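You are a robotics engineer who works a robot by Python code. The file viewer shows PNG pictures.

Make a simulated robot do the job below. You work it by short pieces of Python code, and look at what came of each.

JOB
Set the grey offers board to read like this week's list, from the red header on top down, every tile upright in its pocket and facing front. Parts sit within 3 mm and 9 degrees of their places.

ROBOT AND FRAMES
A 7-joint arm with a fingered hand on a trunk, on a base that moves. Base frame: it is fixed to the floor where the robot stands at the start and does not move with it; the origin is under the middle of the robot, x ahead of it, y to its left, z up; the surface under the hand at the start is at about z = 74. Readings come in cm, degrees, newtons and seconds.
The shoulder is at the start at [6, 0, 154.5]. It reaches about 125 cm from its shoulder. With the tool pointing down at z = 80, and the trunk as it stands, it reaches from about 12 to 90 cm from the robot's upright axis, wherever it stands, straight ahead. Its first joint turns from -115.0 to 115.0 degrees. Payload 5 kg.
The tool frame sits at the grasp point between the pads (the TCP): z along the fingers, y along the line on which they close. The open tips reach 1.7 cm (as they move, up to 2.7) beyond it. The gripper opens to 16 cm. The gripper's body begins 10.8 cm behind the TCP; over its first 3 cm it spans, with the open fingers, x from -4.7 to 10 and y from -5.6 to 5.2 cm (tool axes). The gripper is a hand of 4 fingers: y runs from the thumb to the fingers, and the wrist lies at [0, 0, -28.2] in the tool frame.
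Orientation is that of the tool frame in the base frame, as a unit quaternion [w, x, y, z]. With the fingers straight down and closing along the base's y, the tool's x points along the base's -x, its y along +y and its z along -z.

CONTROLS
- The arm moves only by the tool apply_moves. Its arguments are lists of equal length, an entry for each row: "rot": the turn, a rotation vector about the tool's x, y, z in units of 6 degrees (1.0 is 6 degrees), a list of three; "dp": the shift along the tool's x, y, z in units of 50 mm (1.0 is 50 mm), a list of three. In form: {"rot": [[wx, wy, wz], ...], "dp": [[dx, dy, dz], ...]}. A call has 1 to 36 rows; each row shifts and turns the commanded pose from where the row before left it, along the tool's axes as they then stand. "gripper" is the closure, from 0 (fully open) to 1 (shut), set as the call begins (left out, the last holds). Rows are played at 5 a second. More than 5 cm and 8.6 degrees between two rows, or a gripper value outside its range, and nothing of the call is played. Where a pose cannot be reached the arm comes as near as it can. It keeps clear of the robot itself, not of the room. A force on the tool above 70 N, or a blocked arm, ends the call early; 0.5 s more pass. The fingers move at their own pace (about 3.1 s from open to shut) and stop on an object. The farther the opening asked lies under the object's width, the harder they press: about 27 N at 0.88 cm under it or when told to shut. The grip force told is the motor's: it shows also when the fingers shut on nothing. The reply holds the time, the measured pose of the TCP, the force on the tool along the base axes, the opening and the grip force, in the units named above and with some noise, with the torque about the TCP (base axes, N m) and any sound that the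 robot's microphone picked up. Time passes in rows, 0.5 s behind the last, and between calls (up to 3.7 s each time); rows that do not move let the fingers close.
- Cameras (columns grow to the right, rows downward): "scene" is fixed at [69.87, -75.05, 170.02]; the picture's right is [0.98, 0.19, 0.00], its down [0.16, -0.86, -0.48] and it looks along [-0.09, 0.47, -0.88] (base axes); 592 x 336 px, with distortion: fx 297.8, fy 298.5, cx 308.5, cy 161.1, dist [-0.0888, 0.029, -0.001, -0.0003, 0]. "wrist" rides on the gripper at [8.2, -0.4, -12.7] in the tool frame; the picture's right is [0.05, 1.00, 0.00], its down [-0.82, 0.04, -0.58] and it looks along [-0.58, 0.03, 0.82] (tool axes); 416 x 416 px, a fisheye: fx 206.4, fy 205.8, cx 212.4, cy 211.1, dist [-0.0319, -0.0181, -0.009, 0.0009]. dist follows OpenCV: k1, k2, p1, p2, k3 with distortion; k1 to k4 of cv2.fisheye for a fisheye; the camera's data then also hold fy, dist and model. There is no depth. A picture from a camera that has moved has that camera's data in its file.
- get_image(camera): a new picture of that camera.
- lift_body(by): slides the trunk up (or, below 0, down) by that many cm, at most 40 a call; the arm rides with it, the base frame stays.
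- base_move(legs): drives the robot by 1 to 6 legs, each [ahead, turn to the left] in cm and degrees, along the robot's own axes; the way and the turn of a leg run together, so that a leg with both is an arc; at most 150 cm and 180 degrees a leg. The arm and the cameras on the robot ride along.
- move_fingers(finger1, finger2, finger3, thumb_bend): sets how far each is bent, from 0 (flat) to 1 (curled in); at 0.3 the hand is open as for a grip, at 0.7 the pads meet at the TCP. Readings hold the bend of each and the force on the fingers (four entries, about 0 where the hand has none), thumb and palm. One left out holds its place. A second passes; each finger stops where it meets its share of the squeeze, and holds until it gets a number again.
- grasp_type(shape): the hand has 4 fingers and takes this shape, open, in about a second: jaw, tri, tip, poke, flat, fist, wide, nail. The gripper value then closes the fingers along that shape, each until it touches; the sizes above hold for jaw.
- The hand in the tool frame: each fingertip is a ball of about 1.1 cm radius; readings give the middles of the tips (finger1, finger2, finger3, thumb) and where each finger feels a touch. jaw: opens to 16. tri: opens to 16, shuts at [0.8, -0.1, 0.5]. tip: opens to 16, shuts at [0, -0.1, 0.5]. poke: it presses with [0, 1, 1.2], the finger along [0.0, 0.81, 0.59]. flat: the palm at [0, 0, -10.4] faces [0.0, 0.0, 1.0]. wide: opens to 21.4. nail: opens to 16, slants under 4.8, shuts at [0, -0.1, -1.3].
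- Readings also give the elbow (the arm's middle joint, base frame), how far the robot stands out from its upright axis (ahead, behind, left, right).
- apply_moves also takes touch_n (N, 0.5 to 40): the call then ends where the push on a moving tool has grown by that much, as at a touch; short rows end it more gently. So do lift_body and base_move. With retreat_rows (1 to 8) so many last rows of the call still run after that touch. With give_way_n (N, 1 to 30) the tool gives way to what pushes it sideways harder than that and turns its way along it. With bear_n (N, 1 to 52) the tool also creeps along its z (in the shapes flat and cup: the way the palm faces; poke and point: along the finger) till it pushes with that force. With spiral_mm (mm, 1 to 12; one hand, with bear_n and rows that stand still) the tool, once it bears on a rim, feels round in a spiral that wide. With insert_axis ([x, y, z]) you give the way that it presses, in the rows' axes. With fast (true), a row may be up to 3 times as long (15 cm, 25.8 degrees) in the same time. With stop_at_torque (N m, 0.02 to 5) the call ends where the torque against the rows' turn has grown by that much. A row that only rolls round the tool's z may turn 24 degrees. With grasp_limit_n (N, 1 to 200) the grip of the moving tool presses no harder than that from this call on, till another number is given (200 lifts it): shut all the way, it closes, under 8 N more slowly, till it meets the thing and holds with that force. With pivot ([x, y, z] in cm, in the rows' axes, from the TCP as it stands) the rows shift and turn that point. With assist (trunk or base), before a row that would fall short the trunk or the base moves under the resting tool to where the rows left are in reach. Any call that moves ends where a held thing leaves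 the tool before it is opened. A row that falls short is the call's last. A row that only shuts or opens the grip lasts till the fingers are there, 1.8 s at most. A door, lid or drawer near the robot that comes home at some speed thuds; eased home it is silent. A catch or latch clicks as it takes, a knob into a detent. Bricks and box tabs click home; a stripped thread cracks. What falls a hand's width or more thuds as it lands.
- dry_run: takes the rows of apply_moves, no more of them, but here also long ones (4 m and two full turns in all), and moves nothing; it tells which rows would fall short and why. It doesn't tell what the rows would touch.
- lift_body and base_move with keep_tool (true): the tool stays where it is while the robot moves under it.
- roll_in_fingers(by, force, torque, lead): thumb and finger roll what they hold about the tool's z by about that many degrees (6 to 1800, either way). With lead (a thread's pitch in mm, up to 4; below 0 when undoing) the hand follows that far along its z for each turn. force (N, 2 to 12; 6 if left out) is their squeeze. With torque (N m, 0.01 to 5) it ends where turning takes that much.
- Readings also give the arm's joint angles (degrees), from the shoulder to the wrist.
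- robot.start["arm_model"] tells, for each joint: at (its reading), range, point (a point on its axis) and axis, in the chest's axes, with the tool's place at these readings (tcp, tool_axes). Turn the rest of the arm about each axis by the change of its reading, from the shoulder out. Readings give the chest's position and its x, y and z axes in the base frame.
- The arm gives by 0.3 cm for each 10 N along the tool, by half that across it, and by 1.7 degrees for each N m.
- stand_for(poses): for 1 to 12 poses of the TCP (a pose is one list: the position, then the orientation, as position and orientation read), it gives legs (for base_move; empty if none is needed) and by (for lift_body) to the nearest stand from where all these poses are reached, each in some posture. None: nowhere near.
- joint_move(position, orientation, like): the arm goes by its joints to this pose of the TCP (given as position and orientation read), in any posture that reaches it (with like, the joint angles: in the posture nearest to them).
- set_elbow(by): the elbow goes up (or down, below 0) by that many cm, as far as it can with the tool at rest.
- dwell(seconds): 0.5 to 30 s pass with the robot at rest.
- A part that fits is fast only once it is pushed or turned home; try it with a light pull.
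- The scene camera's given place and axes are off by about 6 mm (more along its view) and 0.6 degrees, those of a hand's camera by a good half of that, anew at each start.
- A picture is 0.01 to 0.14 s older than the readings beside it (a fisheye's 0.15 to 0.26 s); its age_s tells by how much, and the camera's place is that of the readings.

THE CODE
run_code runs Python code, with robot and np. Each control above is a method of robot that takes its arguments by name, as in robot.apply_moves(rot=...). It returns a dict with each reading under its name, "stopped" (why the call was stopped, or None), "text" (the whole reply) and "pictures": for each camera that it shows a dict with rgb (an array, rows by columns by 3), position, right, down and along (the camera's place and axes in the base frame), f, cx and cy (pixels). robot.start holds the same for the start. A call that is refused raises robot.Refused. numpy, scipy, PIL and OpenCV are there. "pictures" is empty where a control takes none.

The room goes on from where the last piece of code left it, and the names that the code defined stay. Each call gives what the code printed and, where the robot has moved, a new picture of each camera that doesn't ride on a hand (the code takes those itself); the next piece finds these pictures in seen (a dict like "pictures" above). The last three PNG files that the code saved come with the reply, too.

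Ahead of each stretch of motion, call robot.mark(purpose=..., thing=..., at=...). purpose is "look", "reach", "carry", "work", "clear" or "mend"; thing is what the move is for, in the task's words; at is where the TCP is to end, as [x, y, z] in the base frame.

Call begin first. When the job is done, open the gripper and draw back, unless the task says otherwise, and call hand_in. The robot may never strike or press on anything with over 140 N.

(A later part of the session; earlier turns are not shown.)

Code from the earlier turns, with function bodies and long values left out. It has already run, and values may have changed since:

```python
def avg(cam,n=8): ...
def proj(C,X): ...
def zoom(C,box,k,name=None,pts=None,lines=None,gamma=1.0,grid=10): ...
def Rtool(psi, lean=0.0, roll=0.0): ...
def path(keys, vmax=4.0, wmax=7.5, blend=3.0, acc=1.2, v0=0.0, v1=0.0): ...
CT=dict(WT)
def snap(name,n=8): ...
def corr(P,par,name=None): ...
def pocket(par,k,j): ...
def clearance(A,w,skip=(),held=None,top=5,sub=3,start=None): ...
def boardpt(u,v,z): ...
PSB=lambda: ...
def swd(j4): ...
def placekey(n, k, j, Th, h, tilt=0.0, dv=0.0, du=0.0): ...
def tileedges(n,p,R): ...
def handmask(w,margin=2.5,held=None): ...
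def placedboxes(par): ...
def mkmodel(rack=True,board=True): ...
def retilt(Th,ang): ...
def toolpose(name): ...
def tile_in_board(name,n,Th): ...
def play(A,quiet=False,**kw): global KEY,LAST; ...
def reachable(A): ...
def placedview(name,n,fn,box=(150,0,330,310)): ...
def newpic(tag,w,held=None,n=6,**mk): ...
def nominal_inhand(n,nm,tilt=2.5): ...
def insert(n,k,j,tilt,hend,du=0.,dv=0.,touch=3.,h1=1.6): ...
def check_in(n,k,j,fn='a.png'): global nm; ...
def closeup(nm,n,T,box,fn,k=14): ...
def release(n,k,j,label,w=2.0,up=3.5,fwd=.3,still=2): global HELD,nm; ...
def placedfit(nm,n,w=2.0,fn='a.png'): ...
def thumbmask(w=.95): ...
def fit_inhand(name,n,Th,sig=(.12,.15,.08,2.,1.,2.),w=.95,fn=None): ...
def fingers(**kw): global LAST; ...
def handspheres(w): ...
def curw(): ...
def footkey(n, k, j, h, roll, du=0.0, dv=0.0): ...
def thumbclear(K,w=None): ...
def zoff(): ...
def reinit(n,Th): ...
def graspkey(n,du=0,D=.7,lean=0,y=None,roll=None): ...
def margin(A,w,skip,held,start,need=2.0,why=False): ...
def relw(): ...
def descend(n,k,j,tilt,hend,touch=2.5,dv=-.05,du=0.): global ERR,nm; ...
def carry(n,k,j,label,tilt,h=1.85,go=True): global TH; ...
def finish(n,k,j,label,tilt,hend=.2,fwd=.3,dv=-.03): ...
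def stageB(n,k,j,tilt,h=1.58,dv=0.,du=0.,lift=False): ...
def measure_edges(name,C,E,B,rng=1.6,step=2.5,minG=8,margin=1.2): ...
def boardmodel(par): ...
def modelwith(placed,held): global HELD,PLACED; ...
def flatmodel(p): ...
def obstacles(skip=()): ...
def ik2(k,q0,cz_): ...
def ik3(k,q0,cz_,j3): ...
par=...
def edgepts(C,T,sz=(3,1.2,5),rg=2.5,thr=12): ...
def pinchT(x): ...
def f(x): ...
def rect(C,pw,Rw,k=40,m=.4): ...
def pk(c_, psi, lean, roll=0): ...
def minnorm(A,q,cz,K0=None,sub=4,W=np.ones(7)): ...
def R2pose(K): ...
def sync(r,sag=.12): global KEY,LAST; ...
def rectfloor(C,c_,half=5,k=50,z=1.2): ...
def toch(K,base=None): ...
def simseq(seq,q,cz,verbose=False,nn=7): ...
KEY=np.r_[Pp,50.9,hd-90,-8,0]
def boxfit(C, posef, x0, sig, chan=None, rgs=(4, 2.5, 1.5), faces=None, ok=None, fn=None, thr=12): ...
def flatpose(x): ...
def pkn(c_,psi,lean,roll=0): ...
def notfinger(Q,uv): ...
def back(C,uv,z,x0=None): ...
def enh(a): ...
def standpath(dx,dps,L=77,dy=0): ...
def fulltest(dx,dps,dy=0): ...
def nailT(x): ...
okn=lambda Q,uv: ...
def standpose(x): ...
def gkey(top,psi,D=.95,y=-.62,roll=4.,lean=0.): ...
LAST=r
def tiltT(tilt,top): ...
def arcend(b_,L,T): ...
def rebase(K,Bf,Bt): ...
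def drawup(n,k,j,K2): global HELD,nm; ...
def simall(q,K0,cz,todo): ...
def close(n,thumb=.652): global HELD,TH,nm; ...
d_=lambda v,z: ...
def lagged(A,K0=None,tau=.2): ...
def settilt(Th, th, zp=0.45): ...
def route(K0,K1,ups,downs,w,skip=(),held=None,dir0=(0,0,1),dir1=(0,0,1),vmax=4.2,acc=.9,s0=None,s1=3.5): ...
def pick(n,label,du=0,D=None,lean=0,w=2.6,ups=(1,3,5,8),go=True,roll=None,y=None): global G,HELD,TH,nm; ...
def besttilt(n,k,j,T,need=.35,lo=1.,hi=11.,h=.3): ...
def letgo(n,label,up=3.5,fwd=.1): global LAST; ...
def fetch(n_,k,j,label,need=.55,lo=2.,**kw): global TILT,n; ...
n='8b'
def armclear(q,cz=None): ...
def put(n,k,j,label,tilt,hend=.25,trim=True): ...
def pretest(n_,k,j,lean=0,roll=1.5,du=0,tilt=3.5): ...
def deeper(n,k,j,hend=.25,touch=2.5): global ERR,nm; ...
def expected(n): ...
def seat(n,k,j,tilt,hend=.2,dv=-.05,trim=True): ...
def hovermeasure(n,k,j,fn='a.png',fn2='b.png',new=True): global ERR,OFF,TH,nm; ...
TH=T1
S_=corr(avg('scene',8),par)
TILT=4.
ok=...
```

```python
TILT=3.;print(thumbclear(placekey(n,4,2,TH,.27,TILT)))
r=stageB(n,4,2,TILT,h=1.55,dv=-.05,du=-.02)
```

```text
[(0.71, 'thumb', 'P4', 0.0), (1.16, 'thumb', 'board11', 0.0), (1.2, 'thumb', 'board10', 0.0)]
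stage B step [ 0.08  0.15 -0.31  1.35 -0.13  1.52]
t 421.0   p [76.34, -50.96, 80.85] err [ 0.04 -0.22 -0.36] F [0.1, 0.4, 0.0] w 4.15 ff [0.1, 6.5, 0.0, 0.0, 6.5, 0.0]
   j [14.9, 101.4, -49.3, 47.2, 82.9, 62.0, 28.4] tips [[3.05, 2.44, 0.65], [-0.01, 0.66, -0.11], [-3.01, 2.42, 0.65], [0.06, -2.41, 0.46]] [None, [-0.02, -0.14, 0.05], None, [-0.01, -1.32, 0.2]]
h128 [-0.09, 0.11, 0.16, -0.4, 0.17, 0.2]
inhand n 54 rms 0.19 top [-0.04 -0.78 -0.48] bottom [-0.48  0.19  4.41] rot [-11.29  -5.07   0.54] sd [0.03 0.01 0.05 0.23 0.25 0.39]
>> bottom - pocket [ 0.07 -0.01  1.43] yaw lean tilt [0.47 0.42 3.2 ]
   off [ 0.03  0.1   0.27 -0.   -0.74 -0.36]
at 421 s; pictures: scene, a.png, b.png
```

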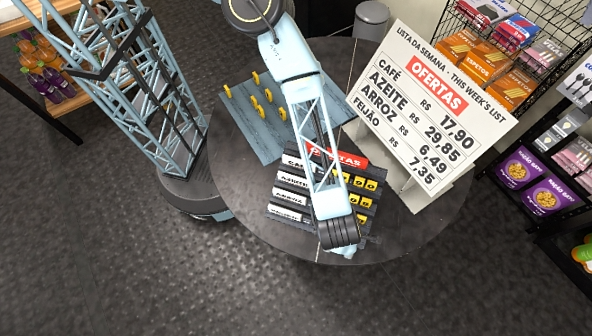

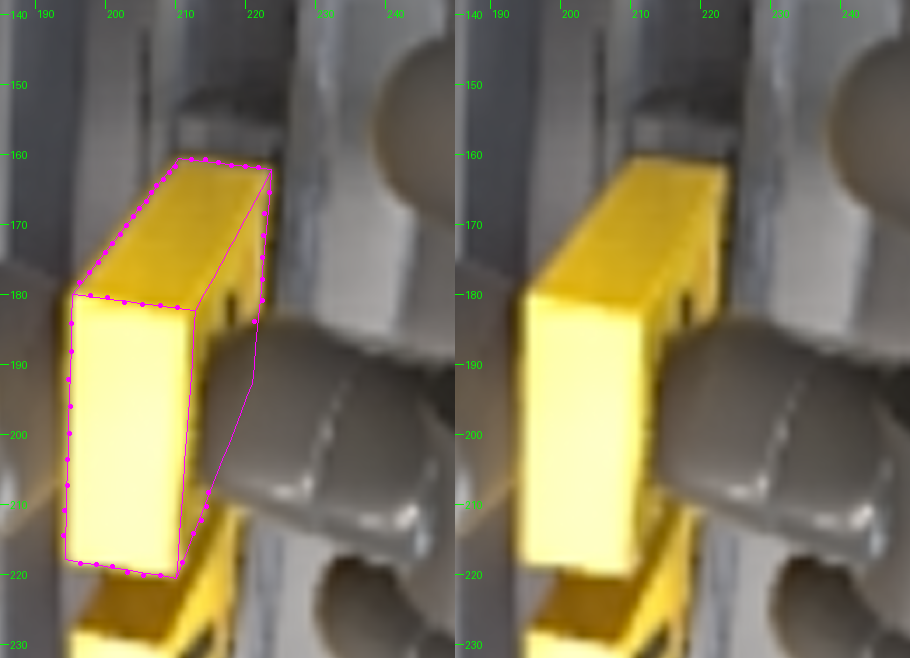

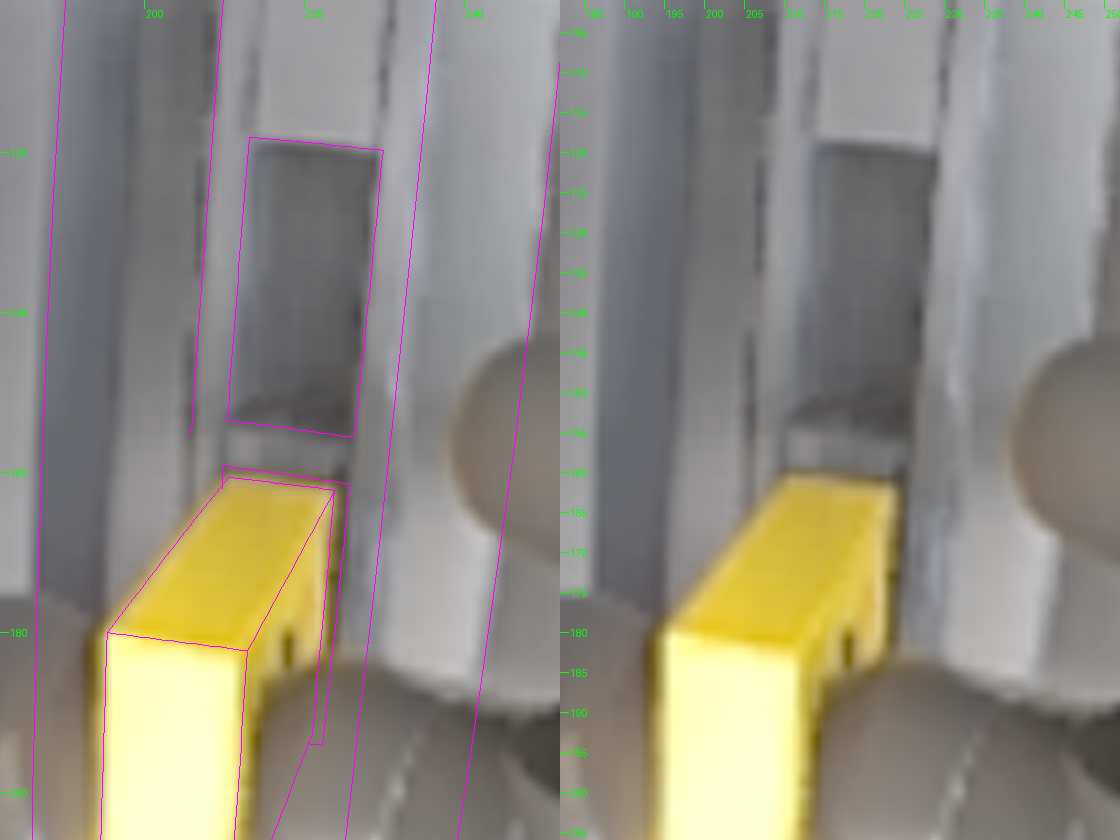

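```python
r,ok=descend(n,4,2,3.2,.27,dv=-.06,du=-.035,touch=3.);print(ok)
if ok:
    ok,K2=letgo(n,'3 of 7,35');print(ok)
    if ok: drawup(n,4,2,K2)
```

```text
first step [-0.09 -0.04 -0.02 -0.56 -0.43  0.01] end clearance [(0.76, 'thumb', 'P4', 0.0), (1.19, 'thumb', 'board11', 0.0), (1.2, 'thumb', 'board10', 0.0)]
t 422.5   p [76.2, -50.96, 79.82] err [-0.01 -0.21 -0.22] F [0.3, 0.3, -0.5] w 4.15 ff [0.0, 6.5, 0.0, 0.0, 6.6, 0.1]
   j [15.4, 102.6, -49.3, 45.5, 82.3, 61.7, 30.0] tips [[3.05, 2.44, 0.65], [-0.01, 0.66, -0.11], [-3.01, 2.42, 0.65], [0.06, -2.41, 0.46]] [None, [0.02, -0.12, 0.06], None, [0.02, -1.31, 0.22]]
i129 [-0.33, 0.02, 0.01, 0.4, -0.39, -0.28]
>> foot - pocket [-0.1   0.07  0.45] yaw lean tilt [ 0.03 -0.78  2.26]
   top face shift px [-0.04  0.04]
True
t 423.8 None p [76.22, -50.99, 79.82] w 4.66 gf 0.1 ff [0.1, 0.0, 0.0, 0.0, 0.1, 0.0] bend [0.63, 0.64, 0.63, 0.61] 
   tips [[3.05, 2.44, 0.65], [-0.01, 2.28, 0.4], [-3.01, 2.42, 0.65], [0.04, -2.95, 0.46]] 
True
draw-up clearance [(0.4, 'thumb', 'P4', 0.0), (0.88, 'thumb', 'board11', 0.0)]
t 425.2   p [76.24, -50.99, 83.26] err [ 0.04 -0.14 -0.28] F [-0.6, -0.1, 0.3] w 4.65 ff [0.0, 0.1, 0.0, 0.0, 0.0, 0.1]
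r130 [-0.09, 0.31, 0.06, -0.36, -0.14, -0.05]
at 425 s; pictures: scene, b.png, a.png
```

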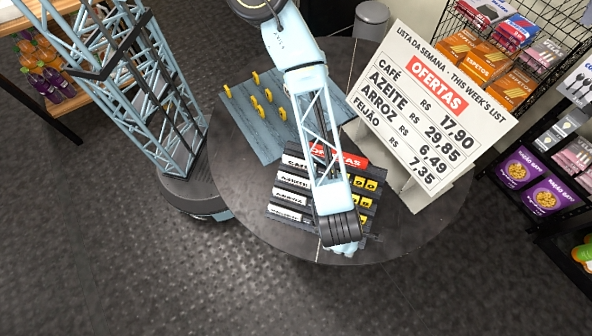

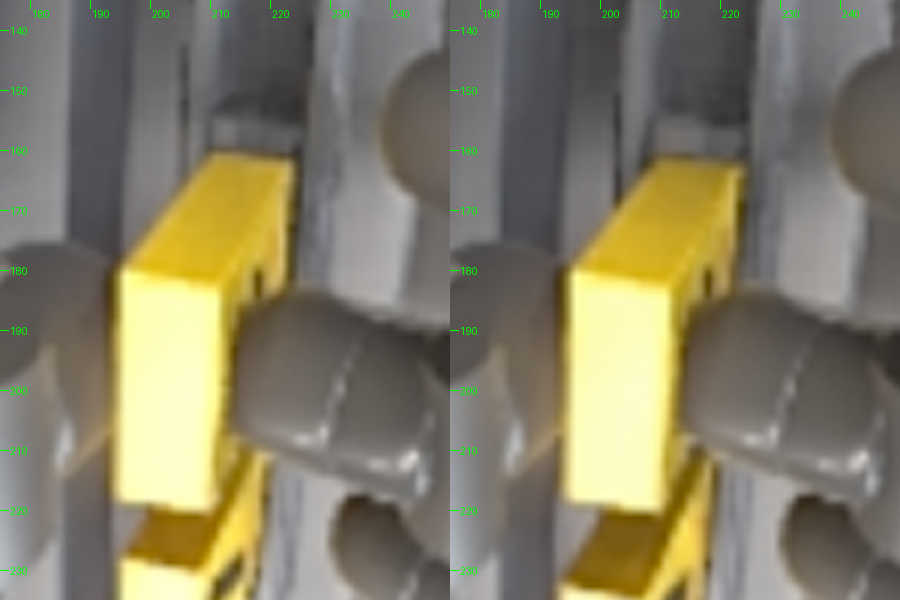

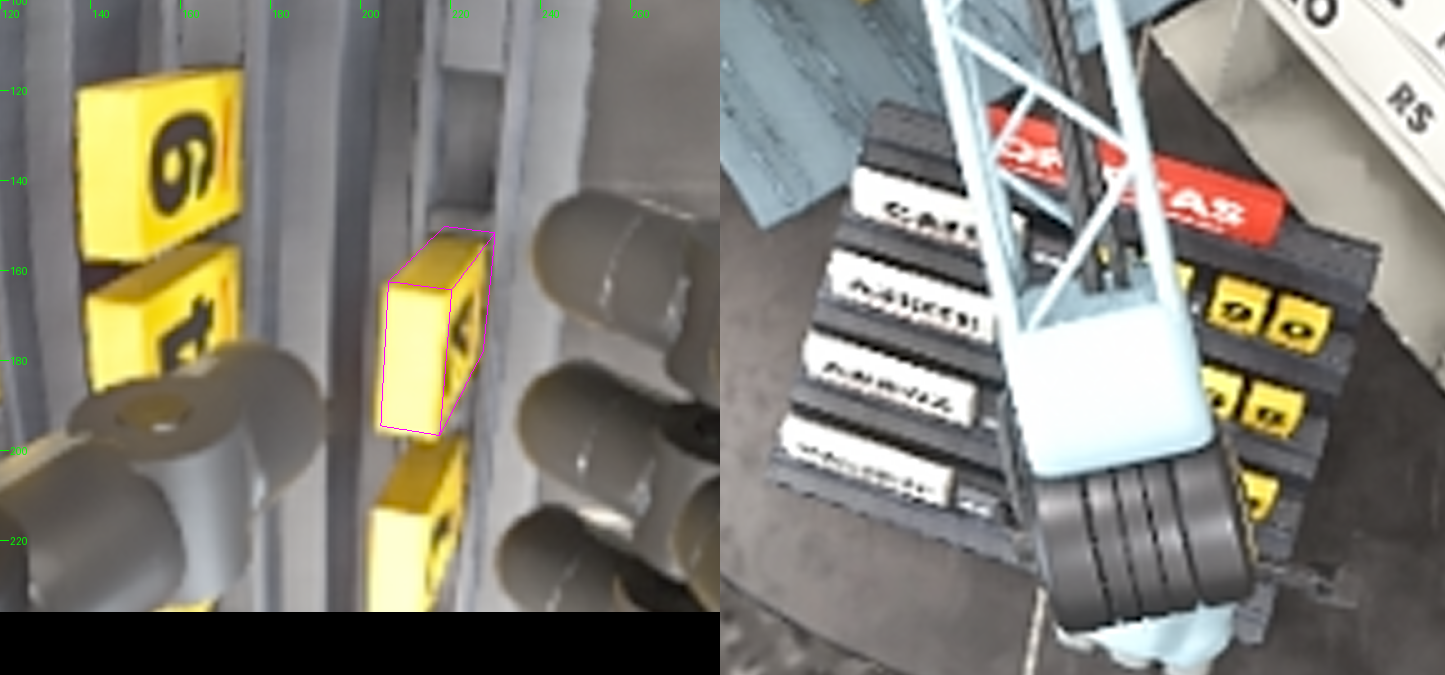

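```python
for lean in (0,4,6,8,10):
    G_=graspkey('5b',0,.85,lean,y=-.2,roll=2);print(lean,[x[:3] for x in clearance([G_+[0,0,z,0,0,0] for z in (0,1,2,4,6,8)],2.6,start=G_,top=12) if x[2]!='5b'][:4])
    print(pretest('5b',4,3,lean=lean,roll=2))
```

```text
0 [(1.03, 'f1', '6a'), (1.78, 'thumb', '1a'), (2.93, 'f1', 'rack'), (2.93, 'f2', 'rack')]
5b 28 would fall short: row 28 (row 28: the arm would meet the robot's body; short by 0.9 cm and 0.0 degrees; the last pose is in reach with the trunk moved by -5.0 cm; with assist the robot looks for a place from which the rows are in reach)
  end j [ 26. 110. -51.  16.  69.  69.  52.] arm to list 20.1
False
4 [(1.04, 'f1', '6a'), (1.78, 'thumb', '1a'), (2.72, 'f3', 'rack'), (2.93, 'f2', 'rack')]
5b 28 every row is in reach
  end j [ 20. 105. -48.  32.  75.  63.  41.] arm to list 21.0
True
6 [(1.04, 'f1', '6a'), (1.78, 'thumb', '1a'), (2.62, 'f3', 'rack'), (2.93, 'f2', 'rack')]
5b 28 every row is in reach
  end j [ 19. 104. -47.  36.  78.  61.  37.] arm to list 21.4
True
8 [(1.05, 'f1', '6a'), (1.77, 'thumb', '1a'), (2.51, 'f3', 'rack'), (2.93, 'f2', 'rack')]
5b 28 every row is in reach
  end j [ 18. 103. -47.  40.  81.  59.  33.] arm to list 21.8
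True
10 [(1.06, 'f1', '6a'), (1.77, 'thumb', '1a'), (2.41, 'f3', 'rack'), (2.93, 'f2', 'rack')]
5b 28 every row is in reach
  end j [ 17. 103. -47.  43.  84.  57.  29.] arm to list 22.2
True
at 425 s; pictures: scene
```

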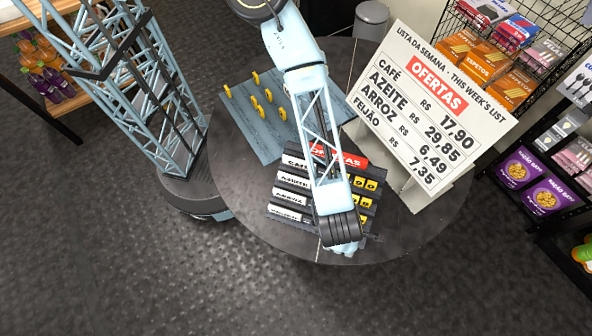

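```python
OFFB=np.array([0.02,.05,.2,0,0,-.3])
fetch('5b',4,3,'5 of 7,35',roll=2.,lean=8)
```

```text
route margin 0.08 rows 22 via [ 76.2  -50.85  84.54] [ 50.97 -32.2   95.52] [34.59 -5.44 86.49] list (19.89, 'thumb', 'liststand', 0.0)
at grasp [(1.05, 'f1', '6a', 0.0), (1.77, 'thumb', '1a', 0.0), (2.51, 'f3', 'rack', 0.0), (2.93, 'f2', 'rack', 0.0)]
t 430.1   p [34.51, -5.57, 79.26] err [-0.08 -0.13 -0.23] F [0.2, -0.8, 0.6] w 2.7 ff [0.0, 0.0, 0.0, 0.0, 0.1, 0.0]
   j [-47.7, 91.8, -19.5, 131.0, 164.0, 45.5, 14.3] tips [[3.0, 2.45, 0.65], [0.05, 2.28, 0.56], [-3.01, 2.42, 0.65], [0.0, -2.6, 0.4]] 
g131 [-0.15, 0.0, -0.05, -0.13, -0.19, 0.03]
grasp err uvz [-0.1  -0.   -0.03] [ 0.23  0.13 -0.02] off [-0.13 -0.07  0.12]
t 431.3 None p [34.54, -5.55, 79.27] w 4.2 gf 2.9 ff [0.0, 2.6, 0.0, 0.0, 2.8, 0.0] bend [0.63, 0.73, 0.63, 0.65] 
   tips [[3.0, 2.45, 0.65], [-0.05, 0.69, -0.05], [-3.01, 2.42, 0.65], [-0.02, -2.48, 0.49]] [None, [0.0, -0.18, 0.14], None, [-0.01, -1.4, 0.26]]
c132 [-0.13, -0.03, -0.1, -0.15, -0.13, 0.05]
inhand n 53 rms 0.25 top [ 0.15 -0.71 -0.23] bottom [-0.68  0.07  4.64] rot [-8.98 -9.57  0.38] sd [0.03 0.01 0.05 0.24 0.28 0.47]
tilt 3.0
route margin 0.06 rows 24 via [34.59 -5.44 88.49] [ 55.07 -30.42  98.16] [ 79.82 -51.17  92.82] list (17.74, 'thumb', 'liststand', 22.0)
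t 436.6   p [80.1, -51.49, 81.46] err [ 0.28 -0.32 -0.36] F [0.7, -0.1, 0.4] w 3.92 ff [0.0, 7.2, 0.0, 0.1, 7.0, 0.1]
   j [13.6, 103.6, -55.7, 44.7, 92.3, 62.1, 28.9] tips [[3.0, 2.45, 0.65], [-0.04, 0.75, -0.01], [-3.01, 2.42, 0.65], [0.07, -2.09, 0.46]] [None, [0.09, -0.04, 0.24], None, [0.0, -1.12, 0.35]]
h133 [-0.09, 0.17, 0.0, -0.19, -0.0, 0.04]
inhand n 51 rms 0.25 top [ 0.16 -0.5  -0.19] bottom [-0.66  0.17  4.69] rot [-7.83 -9.39  0.53] sd [0.03 0.01 0.06 0.24 0.27 0.46]
>> bottom - pocket [0.14 0.09 1.83] yaw lean tilt [0.22 0.43 5.44]
   off [-0.06  0.07  0.17 -0.07 -0.25 -0.09]
tilt now 3.0
at 437 s; pictures: scene, c.png, a.png, b.png
```

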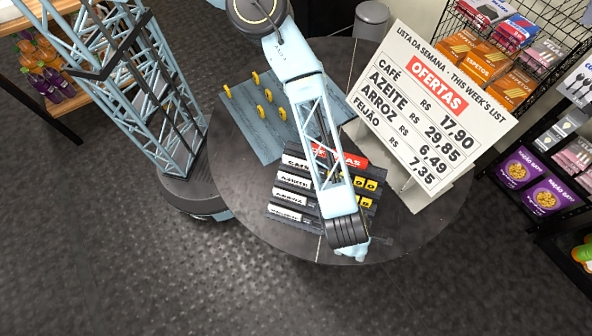

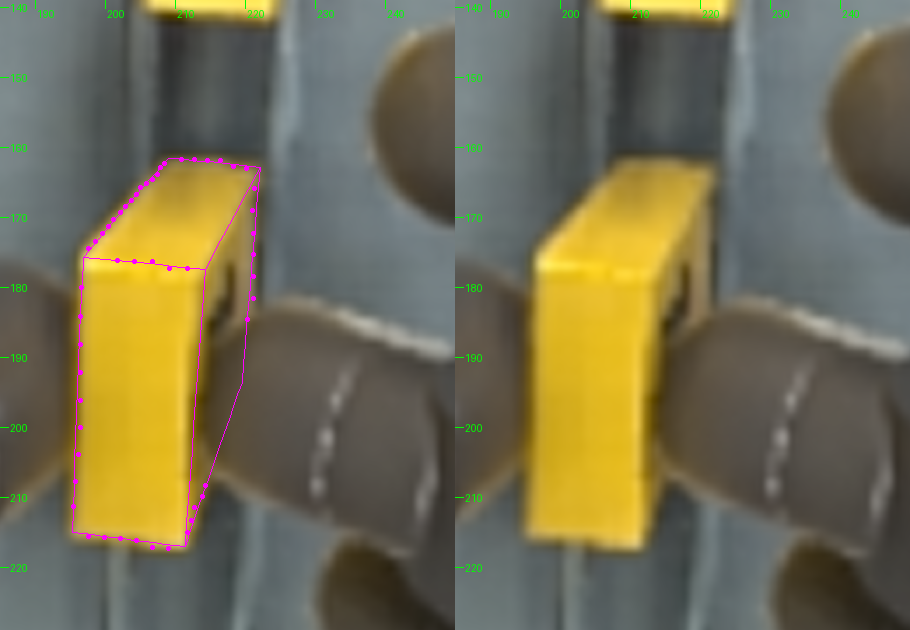

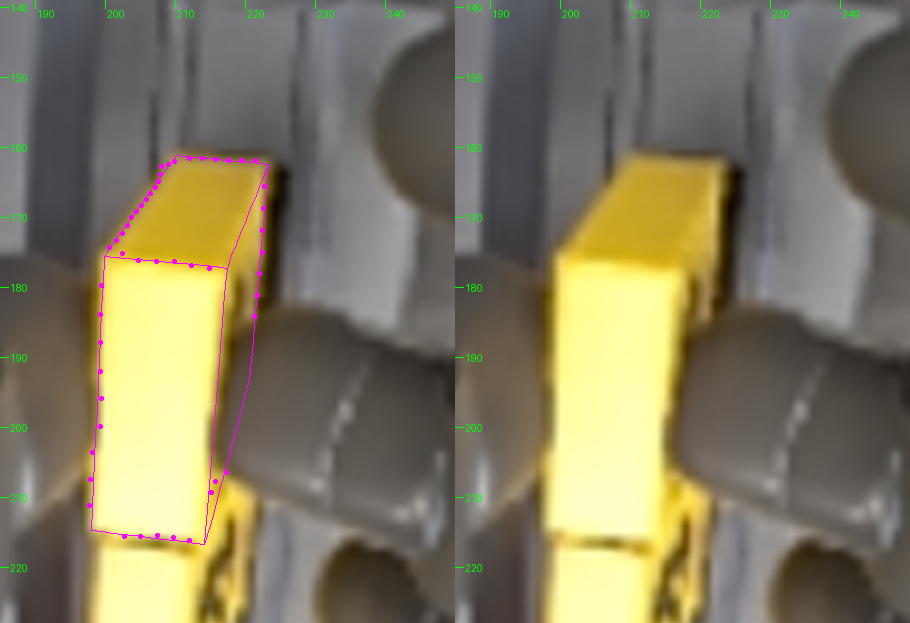

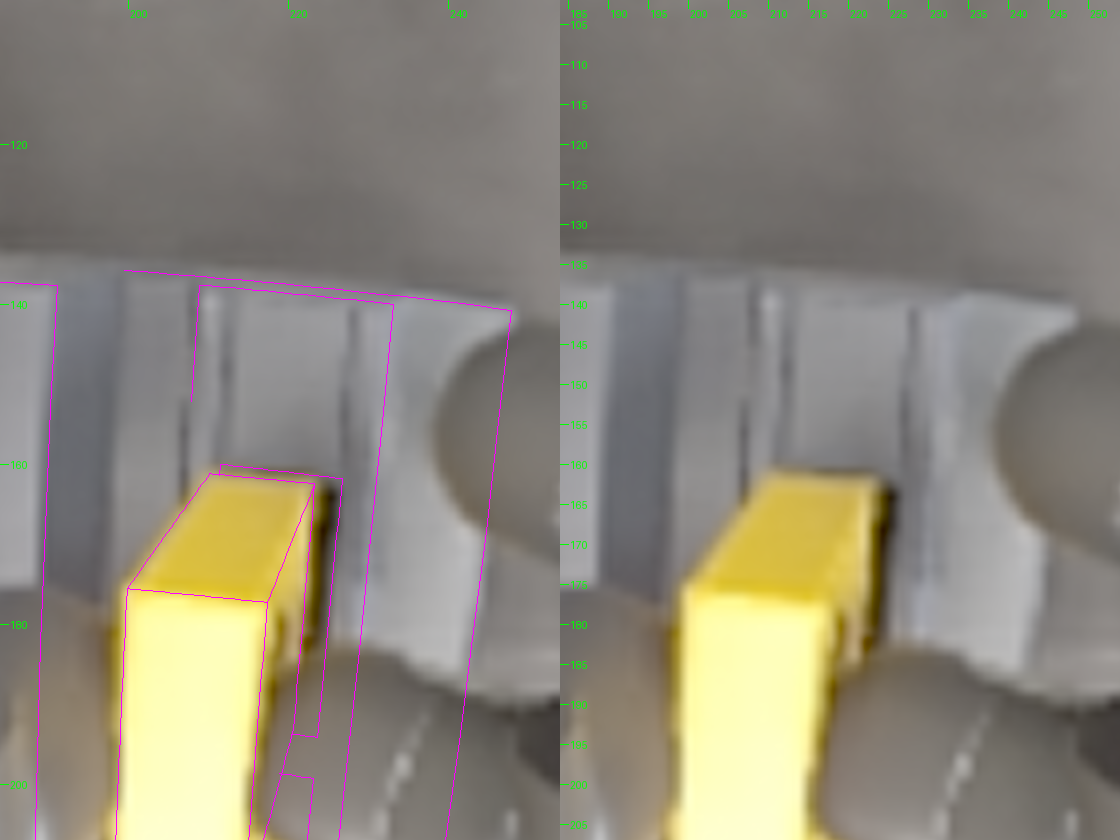

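```python
TILT=3.8;print(thumbclear(placekey(n,4,3,TH,.27,TILT)))
r=stageB(n,4,3,TILT,h=1.58,dv=-.05,du=-.02)
```

```text
[(0.65, 'thumb', 'P9c', 0.0), (1.1, 'thumb', 'P3', 0.0), (1.26, 'thumb', 'P4', 0.0)]
stage B step [-0.13  0.01 -0.13 -0.29 -0.48 -1.63]
t 437.9   p [79.74, -51.41, 81.54] err [ 0.04 -0.25 -0.15] F [0.3, 0.2, -0.2] w 3.92 ff [0.0, 7.3, 0.0, 0.0, 7.0, 0.0]
   j [12.5, 103.4, -56.0, 46.2, 92.1, 61.0, 28.7] tips [[3.0, 2.45, 0.65], [-0.04, 0.75, -0.01], [-3.01, 2.42, 0.65], [0.07, -2.09, 0.46]] [None, [0.0, 0.03, 0.25], None, [0.01, -1.1, 0.27]]
h134 [0.02, 0.22, -0.0, -0.14, 0.02, 0.09]
inhand n 49 rms 0.19 top [ 0.13 -0.49 -0.16] bottom [-0.67  0.17  4.73] rot [-7.61 -9.24  0.13] sd [0.03 0.01 0.06 0.22 0.25 0.4 ]
>> bottom - pocket [ 0.01 -0.04  1.68] yaw lean tilt [0.57 0.37 4.31]
   off [-0.08  0.09  0.14 -0.26 -0.42 -0.42]
at 438 s; pictures: scene, a.png, b.png
```

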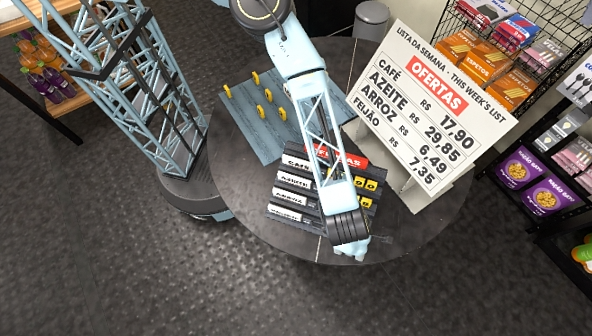

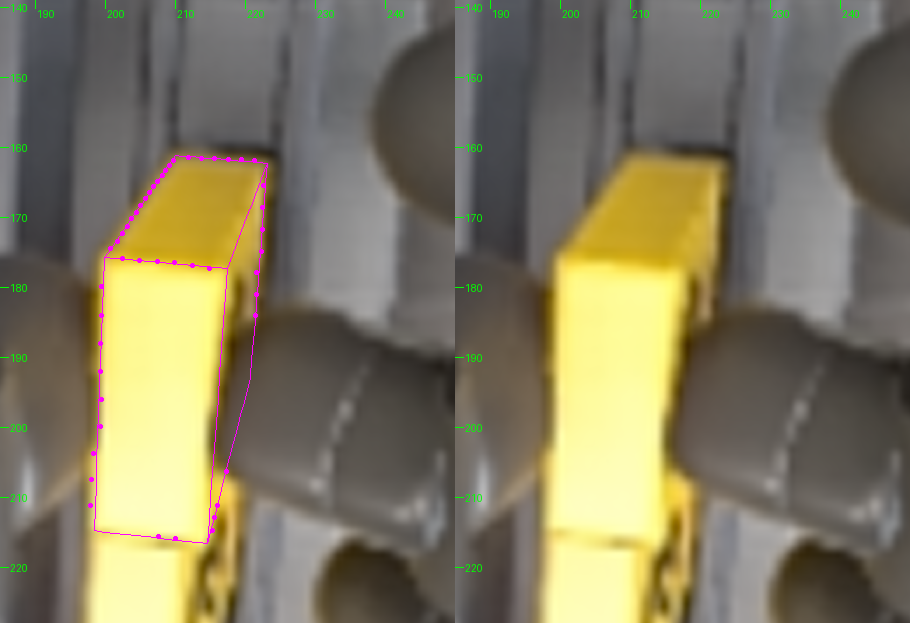

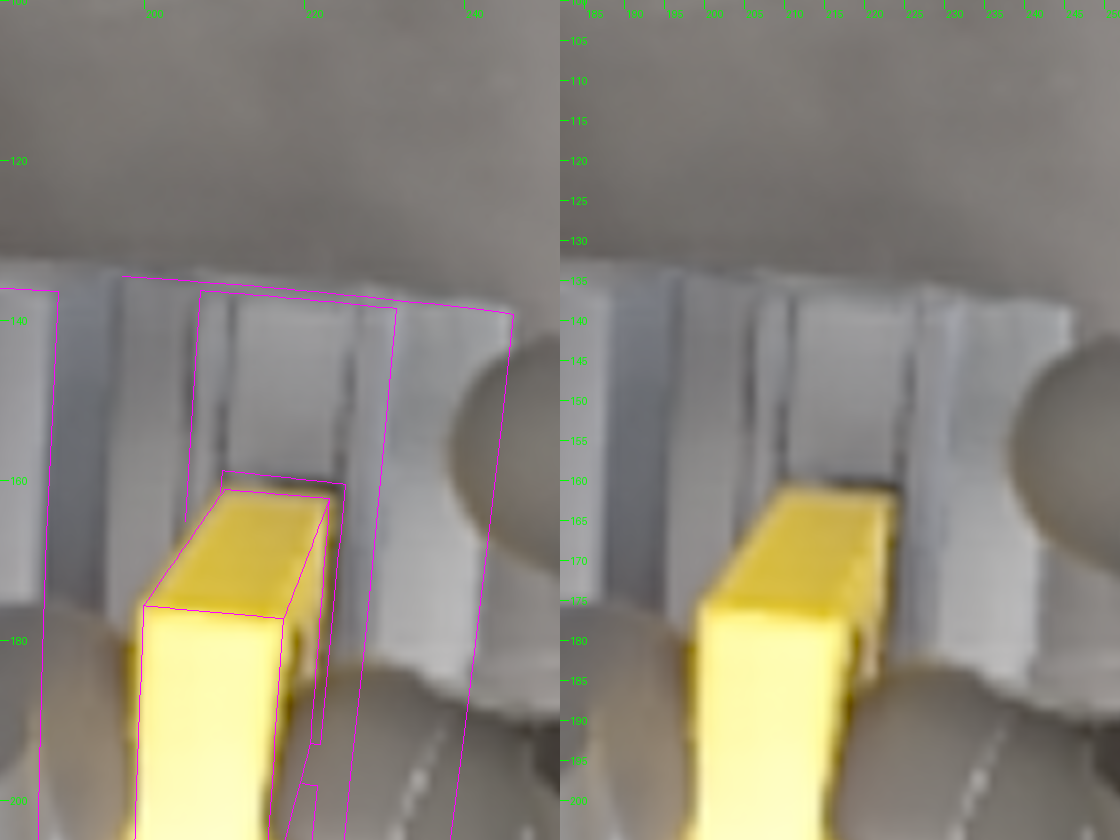

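```python
r,ok=descend(n,4,3,4.,.27,dv=-.055,du=-.035,touch=3.);print(ok)
if ok:
    ok,K2=letgo(n,'5 of 7,35');print(ok)
    if ok: drawup(n,4,3,K2)
```

```text
first step [-0.02  0.01 -0.19 -0.62 -0.38 -0.31] end clearance [(0.7, 'thumb', 'P9c', 0.0), (1.08, 'thumb', 'P3', 0.0), (1.3, 'f3', 'P3', 0.0)]
t 439.6   p [79.63, -51.38, 79.95] err [-0.05 -0.26 -0.26] F [0.1, 0.7, 0.4] w 3.92 ff [0.0, 6.9, 0.1, 0.0, 7.2, 0.0]
   j [13.0, 104.8, -56.0, 44.0, 91.2, 59.8, 31.0] tips [[3.0, 2.45, 0.65], [0.07, 0.85, 0.05], [-3.01, 2.42, 0.65], [0.07, -2.09, 0.46]] [None, [0.08, 0.12, 0.09], None, [-0.03, -1.12, 0.39]]
i135 [-0.11, 0.11, 0.01, -0.24, -0.01, 0.06]
>> foot - pocket [-0.13 -0.03  0.11] yaw lean tilt [-0.28 -0.15  3.6 ]
   top face shift px [0.19 0.02]
True
t 440.9 None p [79.63, -51.36, 79.95] w 4.62 gf 0.0 ff [0.0, 0.0, 0.1, 0.0, 0.0, 0.1] bend [0.63, 0.65, 0.63, 0.61] 
   tips [[3.0, 2.45, 0.65], [0.01, 2.19, 0.43], [-3.01, 2.42, 0.65], [0.03, -2.91, 0.41]] 
True
draw-up clearance [(0.14, 'thumb', 'P9c', 0.0), (0.81, 'thumb', 'board11', 0.0)]
t 442.3   p [79.62, -51.52, 83.3] err [-0.04 -0.3  -0.41] F [0.6, 0.2, 0.1] w 4.62 ff [0.0, 0.0, 0.1, 0.1, 0.0, 0.0]
r136 [-0.08, -0.01, 0.02, -0.26, -0.09, 0.07]
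at 442 s; pictures: scene, b.png, a.png
```

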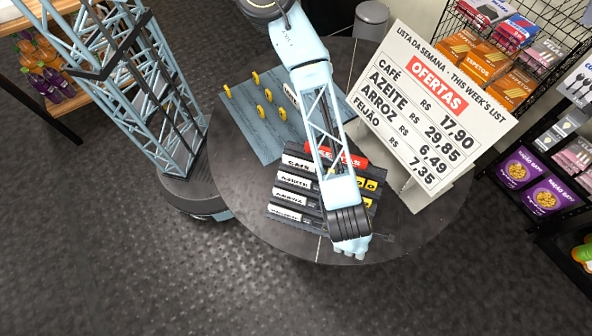

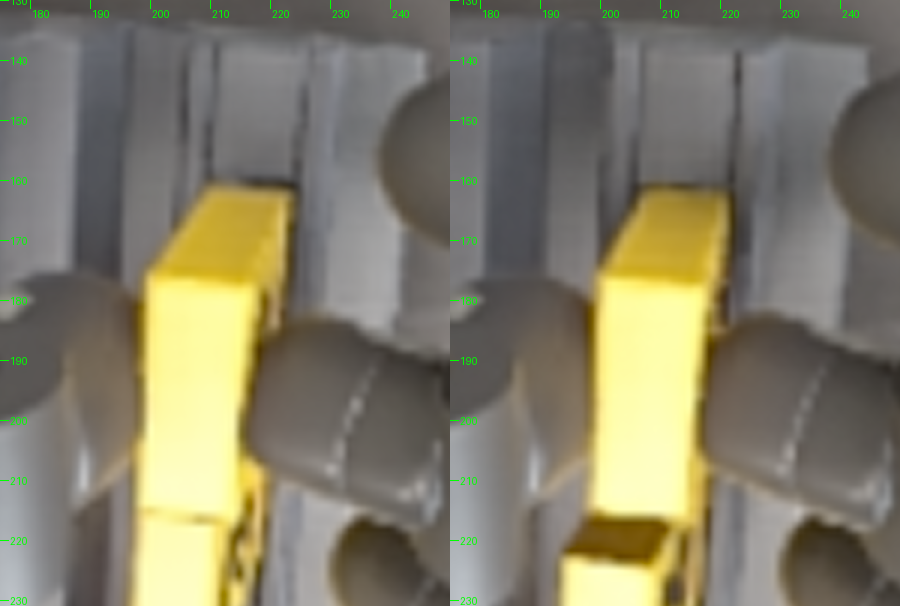

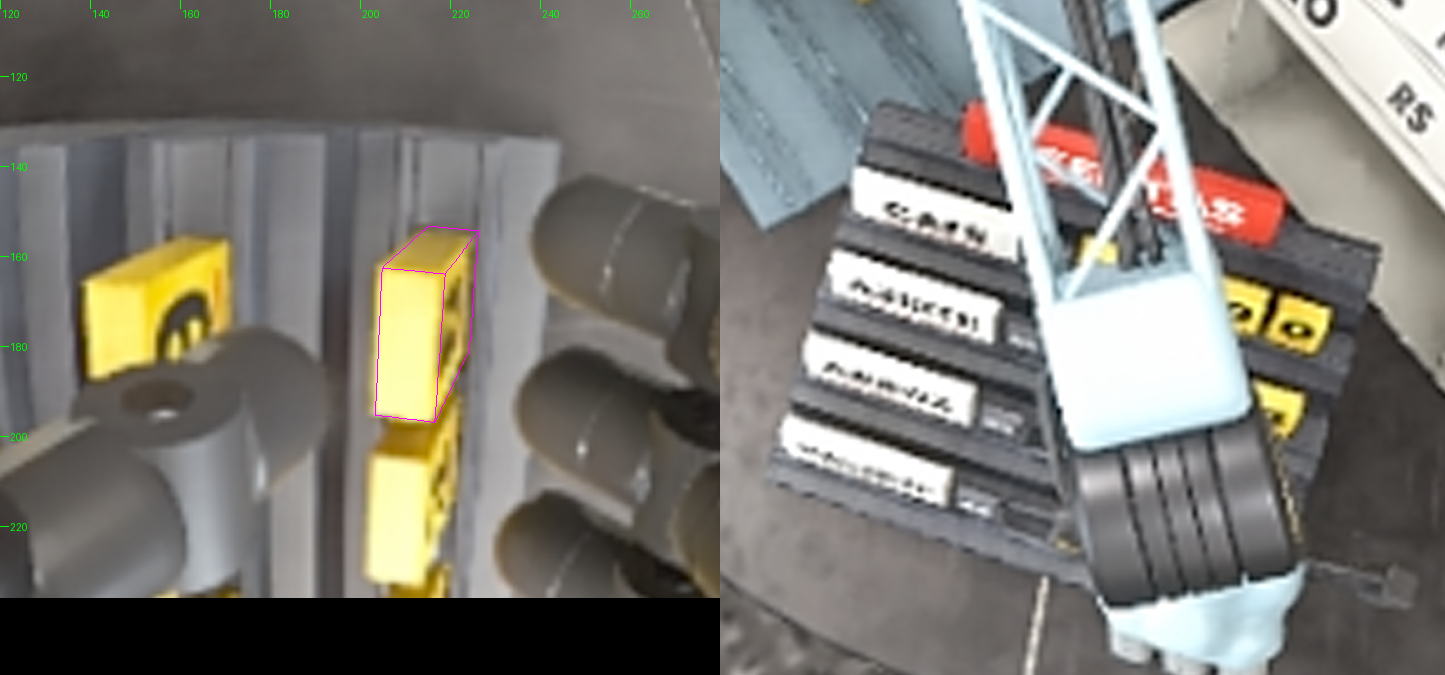

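```python
print(KEY,PSB())
KF=np.r_[boardpt(3,-29,99),PSB()-55,0,0]
A=path([KEY,KEY+[0,0,9,0,0,0],KF],vmax=4.2,acc=.9,blend=[6])
print(len(A),KF,reachable(A))
Q_=minnorm([toch(K) for K in A],np.array(LAST['joint angles']),LAST['chest position'][2],K0=toch(KEY),sub=1);print(np.round(Q_[::3]),np.round(Q_[-1]),min(min(armclear(q).values()) for q in Q_))
for i in (0,1,2,3,4,6,8):
    w_=min(16,4.6+(i+2)*.2*16/3.1);print(i,A[i][:3],round(w_,1),clearance([A[i]],w_,start=A[i],top=2))
Ct=corr(CT,par);R_=Rtool(*KF[3:])
for k,j in ((0,'h'),(1,'w'),(1,3),(4,'w'),(4,3)):
    X=boardpt(*(pocket(par,k,j)+[0,-.6,3]));print(k,j,proj(Ct,(X-KF[:3])@R_))
```

```text
[ 79.66 -51.22  83.71 -97.55   8.94  11.15] -98.04429527838599
14 [  52.14  -56.42   99.   -153.04    0.      0.  ] True
[[ 11. 101. -56.  50.  92.  62.  28.]
 [  9.  97. -57.  56.  92.  64.  27.]
 [  3.  90. -58.  76.  93.  63.  29.]
 [  0.  87. -60.  90.  93.  61.  40.]
 [  1.  86. -62.  98.  91.  62.  50.]] [  1.  86. -62.  99.  90.  62.  52.] 23.0
0 [ 79.66 -51.22  84.3 ] 6.7 [(0.88, 'thumb', 'P9c', 0.0), (1.73, 'thumb', 'P4', 0.0)]
1 [ 79.66 -51.22  85.76] 7.7 [(2.38, 'thumb', 'P9c', 0.0), (2.93, 'thumb', 'P4', 0.0)]
2 [ 79.58 -51.24  88.06] 8.7 [(4.24, 'thumb', 'P5a', 0.0), (4.6, 'thumb', 'P8b', 0.0)]
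3 [ 78.65 -51.41  91.06] 9.8 [(6.41, 'thumb', 'P5a', 0.0), (6.52, 'thumb', 'P8b', 0.0)]
4 [ 75.7  -51.97  93.51] 10.8 [(8.75, 'thumb', 'P8b', 0.0), (8.89, 'thumb', 'P5a', 0.0)]
6 [ 68.86 -53.26  95.18] 12.9 [(10.85, 'thumb', 'P9b', 0.0), (11.12, 'thumb', 'P8b', 0.0)]
8 [ 62.01 -54.56  96.74] 14.9 [(13.16, 'thumb', 'P2b', 0.0), (13.31, 'thumb', 'P9b', 0.0)]
0 h [ 65.95 234.32]
1 w [120.41 238.47]
1 3 [ 32.19 177.43]
4 w [165.95 161.6 ]
4 3 [ 71.13 103.07]
at 442 s; pictures: scene
```

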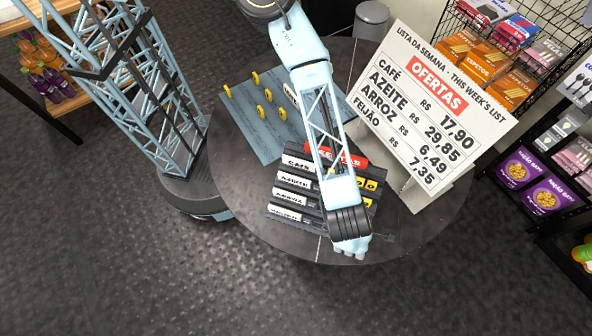

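```python
for (u,v,z,dy,le,ro) in ((3,-29,100,-55,0,25),(4,-29,100,-65,0,28),(4,-30,102,-70,-5,28),(4,-30,102,-45,-15,30),(4,-30,102,-30,-25,32)):
    KF=np.r_[boardpt(u,v,z),PSB()+dy,le,ro];R_=Rtool(*KF[3:])
    A=path([KEY,KEY+[0,0,9,0,0,0],KF],vmax=4.2,acc=.9,blend=[6])
    Q_=minnorm([toch(K) for K in A],np.array(LAST['joint angles']),LAST['chest position'][2],K0=toch(KEY),sub=1)
    print((u,v,z,dy,le,ro),len(A),reachable(A),np.round(Q_[-1]),[np.round(proj(Ct,(boardpt(*(pocket(par,k,j)+[0,-.6,3]))-KF[:3])@R_)).tolist() for k,j in ((0,'h'),(1,'w'),(1,3),(4,'w'),(4,3))],'wrist in scene',np.round(proj(S_,KF[:3]-28*R_[:,2])),np.round(proj(S_,KF[:3])))
```

```text
(3, -29, 100, -55, 0, 25) 14 True [ 15.  80. -53. 102. 103.  73.  31.] [[117.0, 202.0], [165.0, 219.0], [97.0, 146.0], [222.0, 159.0], [142.0, 88.0]] wrist in scene [153. 188.] [250. 216.]
(4, -29, 100, -65, 0, 28) 15 True [ 15.  79. -51. 104. 108.  71.  36.] [[139.0, 224.0], [188.0, 236.0], [113.0, 171.0], [238.0, 170.0], [151.0, 110.0]] wrist in scene [152. 181.] [254. 218.]
(4, -30, 102, -70, -5, 28) 16 True [ 17.  78. -53. 102. 104.  74.  43.] [[152.0, 219.0], [200.0, 228.0], [124.0, 170.0], [243.0, 163.0], [155.0, 110.0]] wrist in scene [142. 189.] [251. 219.]
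(4, -30, 102, -45, -15, 30) 14 True [ 22.  84. -56.  83.  86.  90.  35.] [[125.0, 145.0], [170.0, 167.0], [110.0, 88.0], [236.0, 122.0], [167.0, 38.0]] wrist in scene [156. 253.] [251. 219.]
(4, -30, 102, -30, -25, 32) 13 True [ 25.  90. -58.  66.  75. 101.  32.] [[116.0, 88.0], [160.0, 117.0], [112.0, 32.0], [240.0, 87.0], [188.0, -6.0]] wrist in scene [199. 293.] [251. 219.]
at 442 s; pictures: scene
```

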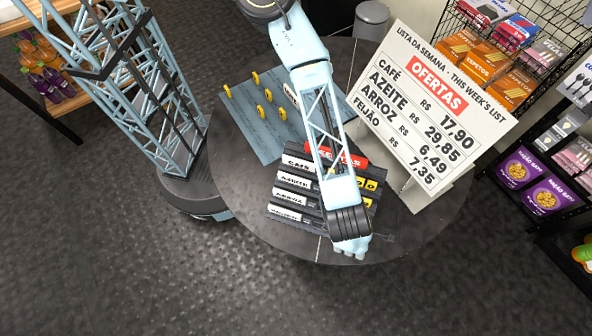

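```python
KF=np.r_[boardpt(3,-30,102),PSB()-70,-3,28]
A=path([KEY,KEY+[0,0,10,0,0,0],KF],vmax=4.2,acc=1.3,blend=[6])
K0=KEY-[0,0,.3,0,0,0]
tt=np.r_[0,.27,.27+.2*(1+np.arange(len(A)))];AA=np.array([K0,K0]+[a-[0,0,.3,0,0,0] for a in A]);worst=9
for t_ in np.arange(0,1.6,.1):
    K_=np.array([np.interp(t_,tt,AA[:,j]) for j in range(6)]);w_=4.6+t_*16/3.1;c_=clearance([K_],w_,start=K_,top=1)[0];worst=min(worst,c_[0]);print(round(t_,1),round(w_,1),c_[:3])
print(worst,reachable(A),len(A))
```

```text
0.0 4.6 (0.53, 'thumb', 'P9c')
0.1 5.1 (0.35, 'thumb', 'P9c')
0.2 5.6 (0.21, 'thumb', 'P9c')
0.3 6.1 (0.2, 'thumb', 'P9c')
0.4 6.7 (0.55, 'thumb', 'P9c')
0.5 7.2 (1.17, 'thumb', 'P9c')
0.6 7.7 (2.27, 'thumb', 'P9c')
0.7 8.2 (3.56, 'thumb', 'P9c')
0.8 8.7 (4.58, 'thumb', 'P5a')
0.9 9.2 (5.82, 'thumb', 'P5a')
1.0 9.8 (7.44, 'thumb', 'P5a')
1.1 10.3 (8.91, 'thumb', 'P5a')
1.2 10.8 (9.84, 'thumb', 'P8b')
1.3 11.3 (10.7, 'thumb', 'P8b')
1.4 11.8 (11.37, 'thumb', 'P8b')
1.5 12.3 (12.06, 'thumb', 'P8b')
0.2 True 15
at 442 s; pictures: scene
```

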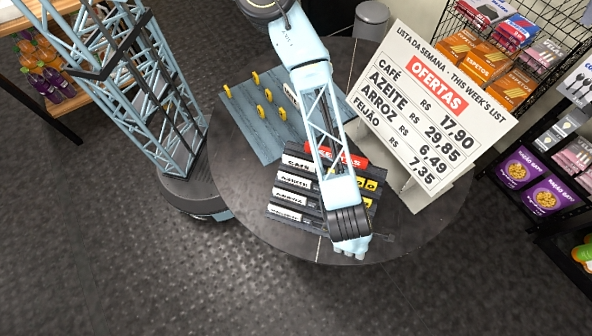

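```python
robot.mark(purpose='clear',thing='offers board',at=KF[:3].tolist())
r=play(path([KEY,KEY+[0,0,4,0,0,0]],vmax=3,acc=1.3),quiet=True)
A=path([KEY,KEY+[0,0,6,0,0,0],KF],vmax=4.2,acc=1.1,blend=[5])
print(len(A),clearance(A,16,top=2))
if reachable(A): r=play(A,gripper=0.)
W=snap('final',10);S_=corr(avg('scene',10),par)
zoom(W,(70,60,300,300),4.2,None,gamma=.8,grid=0).rotate(-90,expand=True).save('a.png')
zoom(S_,(205,25,530,275),4.3,'b.png',gamma=.85,grid=0)
zoom(S_,(258,132,398,255),8,'c.png',gamma=.9,grid=0)
```

```text
t 443.3   p [79.62, -51.39, 87.47] err [-0.04 -0.17 -0.24] F [-0.2, -0.8, -0.2] w 4.62 ff [0.0, 0.0, 0.0, 0.0, 0.1, 0.1]
15 [(2.59, 'thumb', 'P5a', 0.0), (3.1, 'thumb', 'P8b', 0.0)]
t 446.8   p [51.87, -57.4, 101.8] err [-0.13  0.01 -0.2 ] F [0.3, -0.2, 0.4] w 16.02 ff [0.0, 0.0, 0.0, 0.0, 0.0, 0.1]
   j [15.4, 78.0, -53.2, 105.1, 106.8, 73.4, 40.7] tips [[2.98, 9.12, 0.74], [0.0, 9.05, 0.74], [-2.93, 9.12, 0.66], [-0.01, -9.32, 0.32]]
at 447 s; pictures: scene, a.png, b.png, c.png
```

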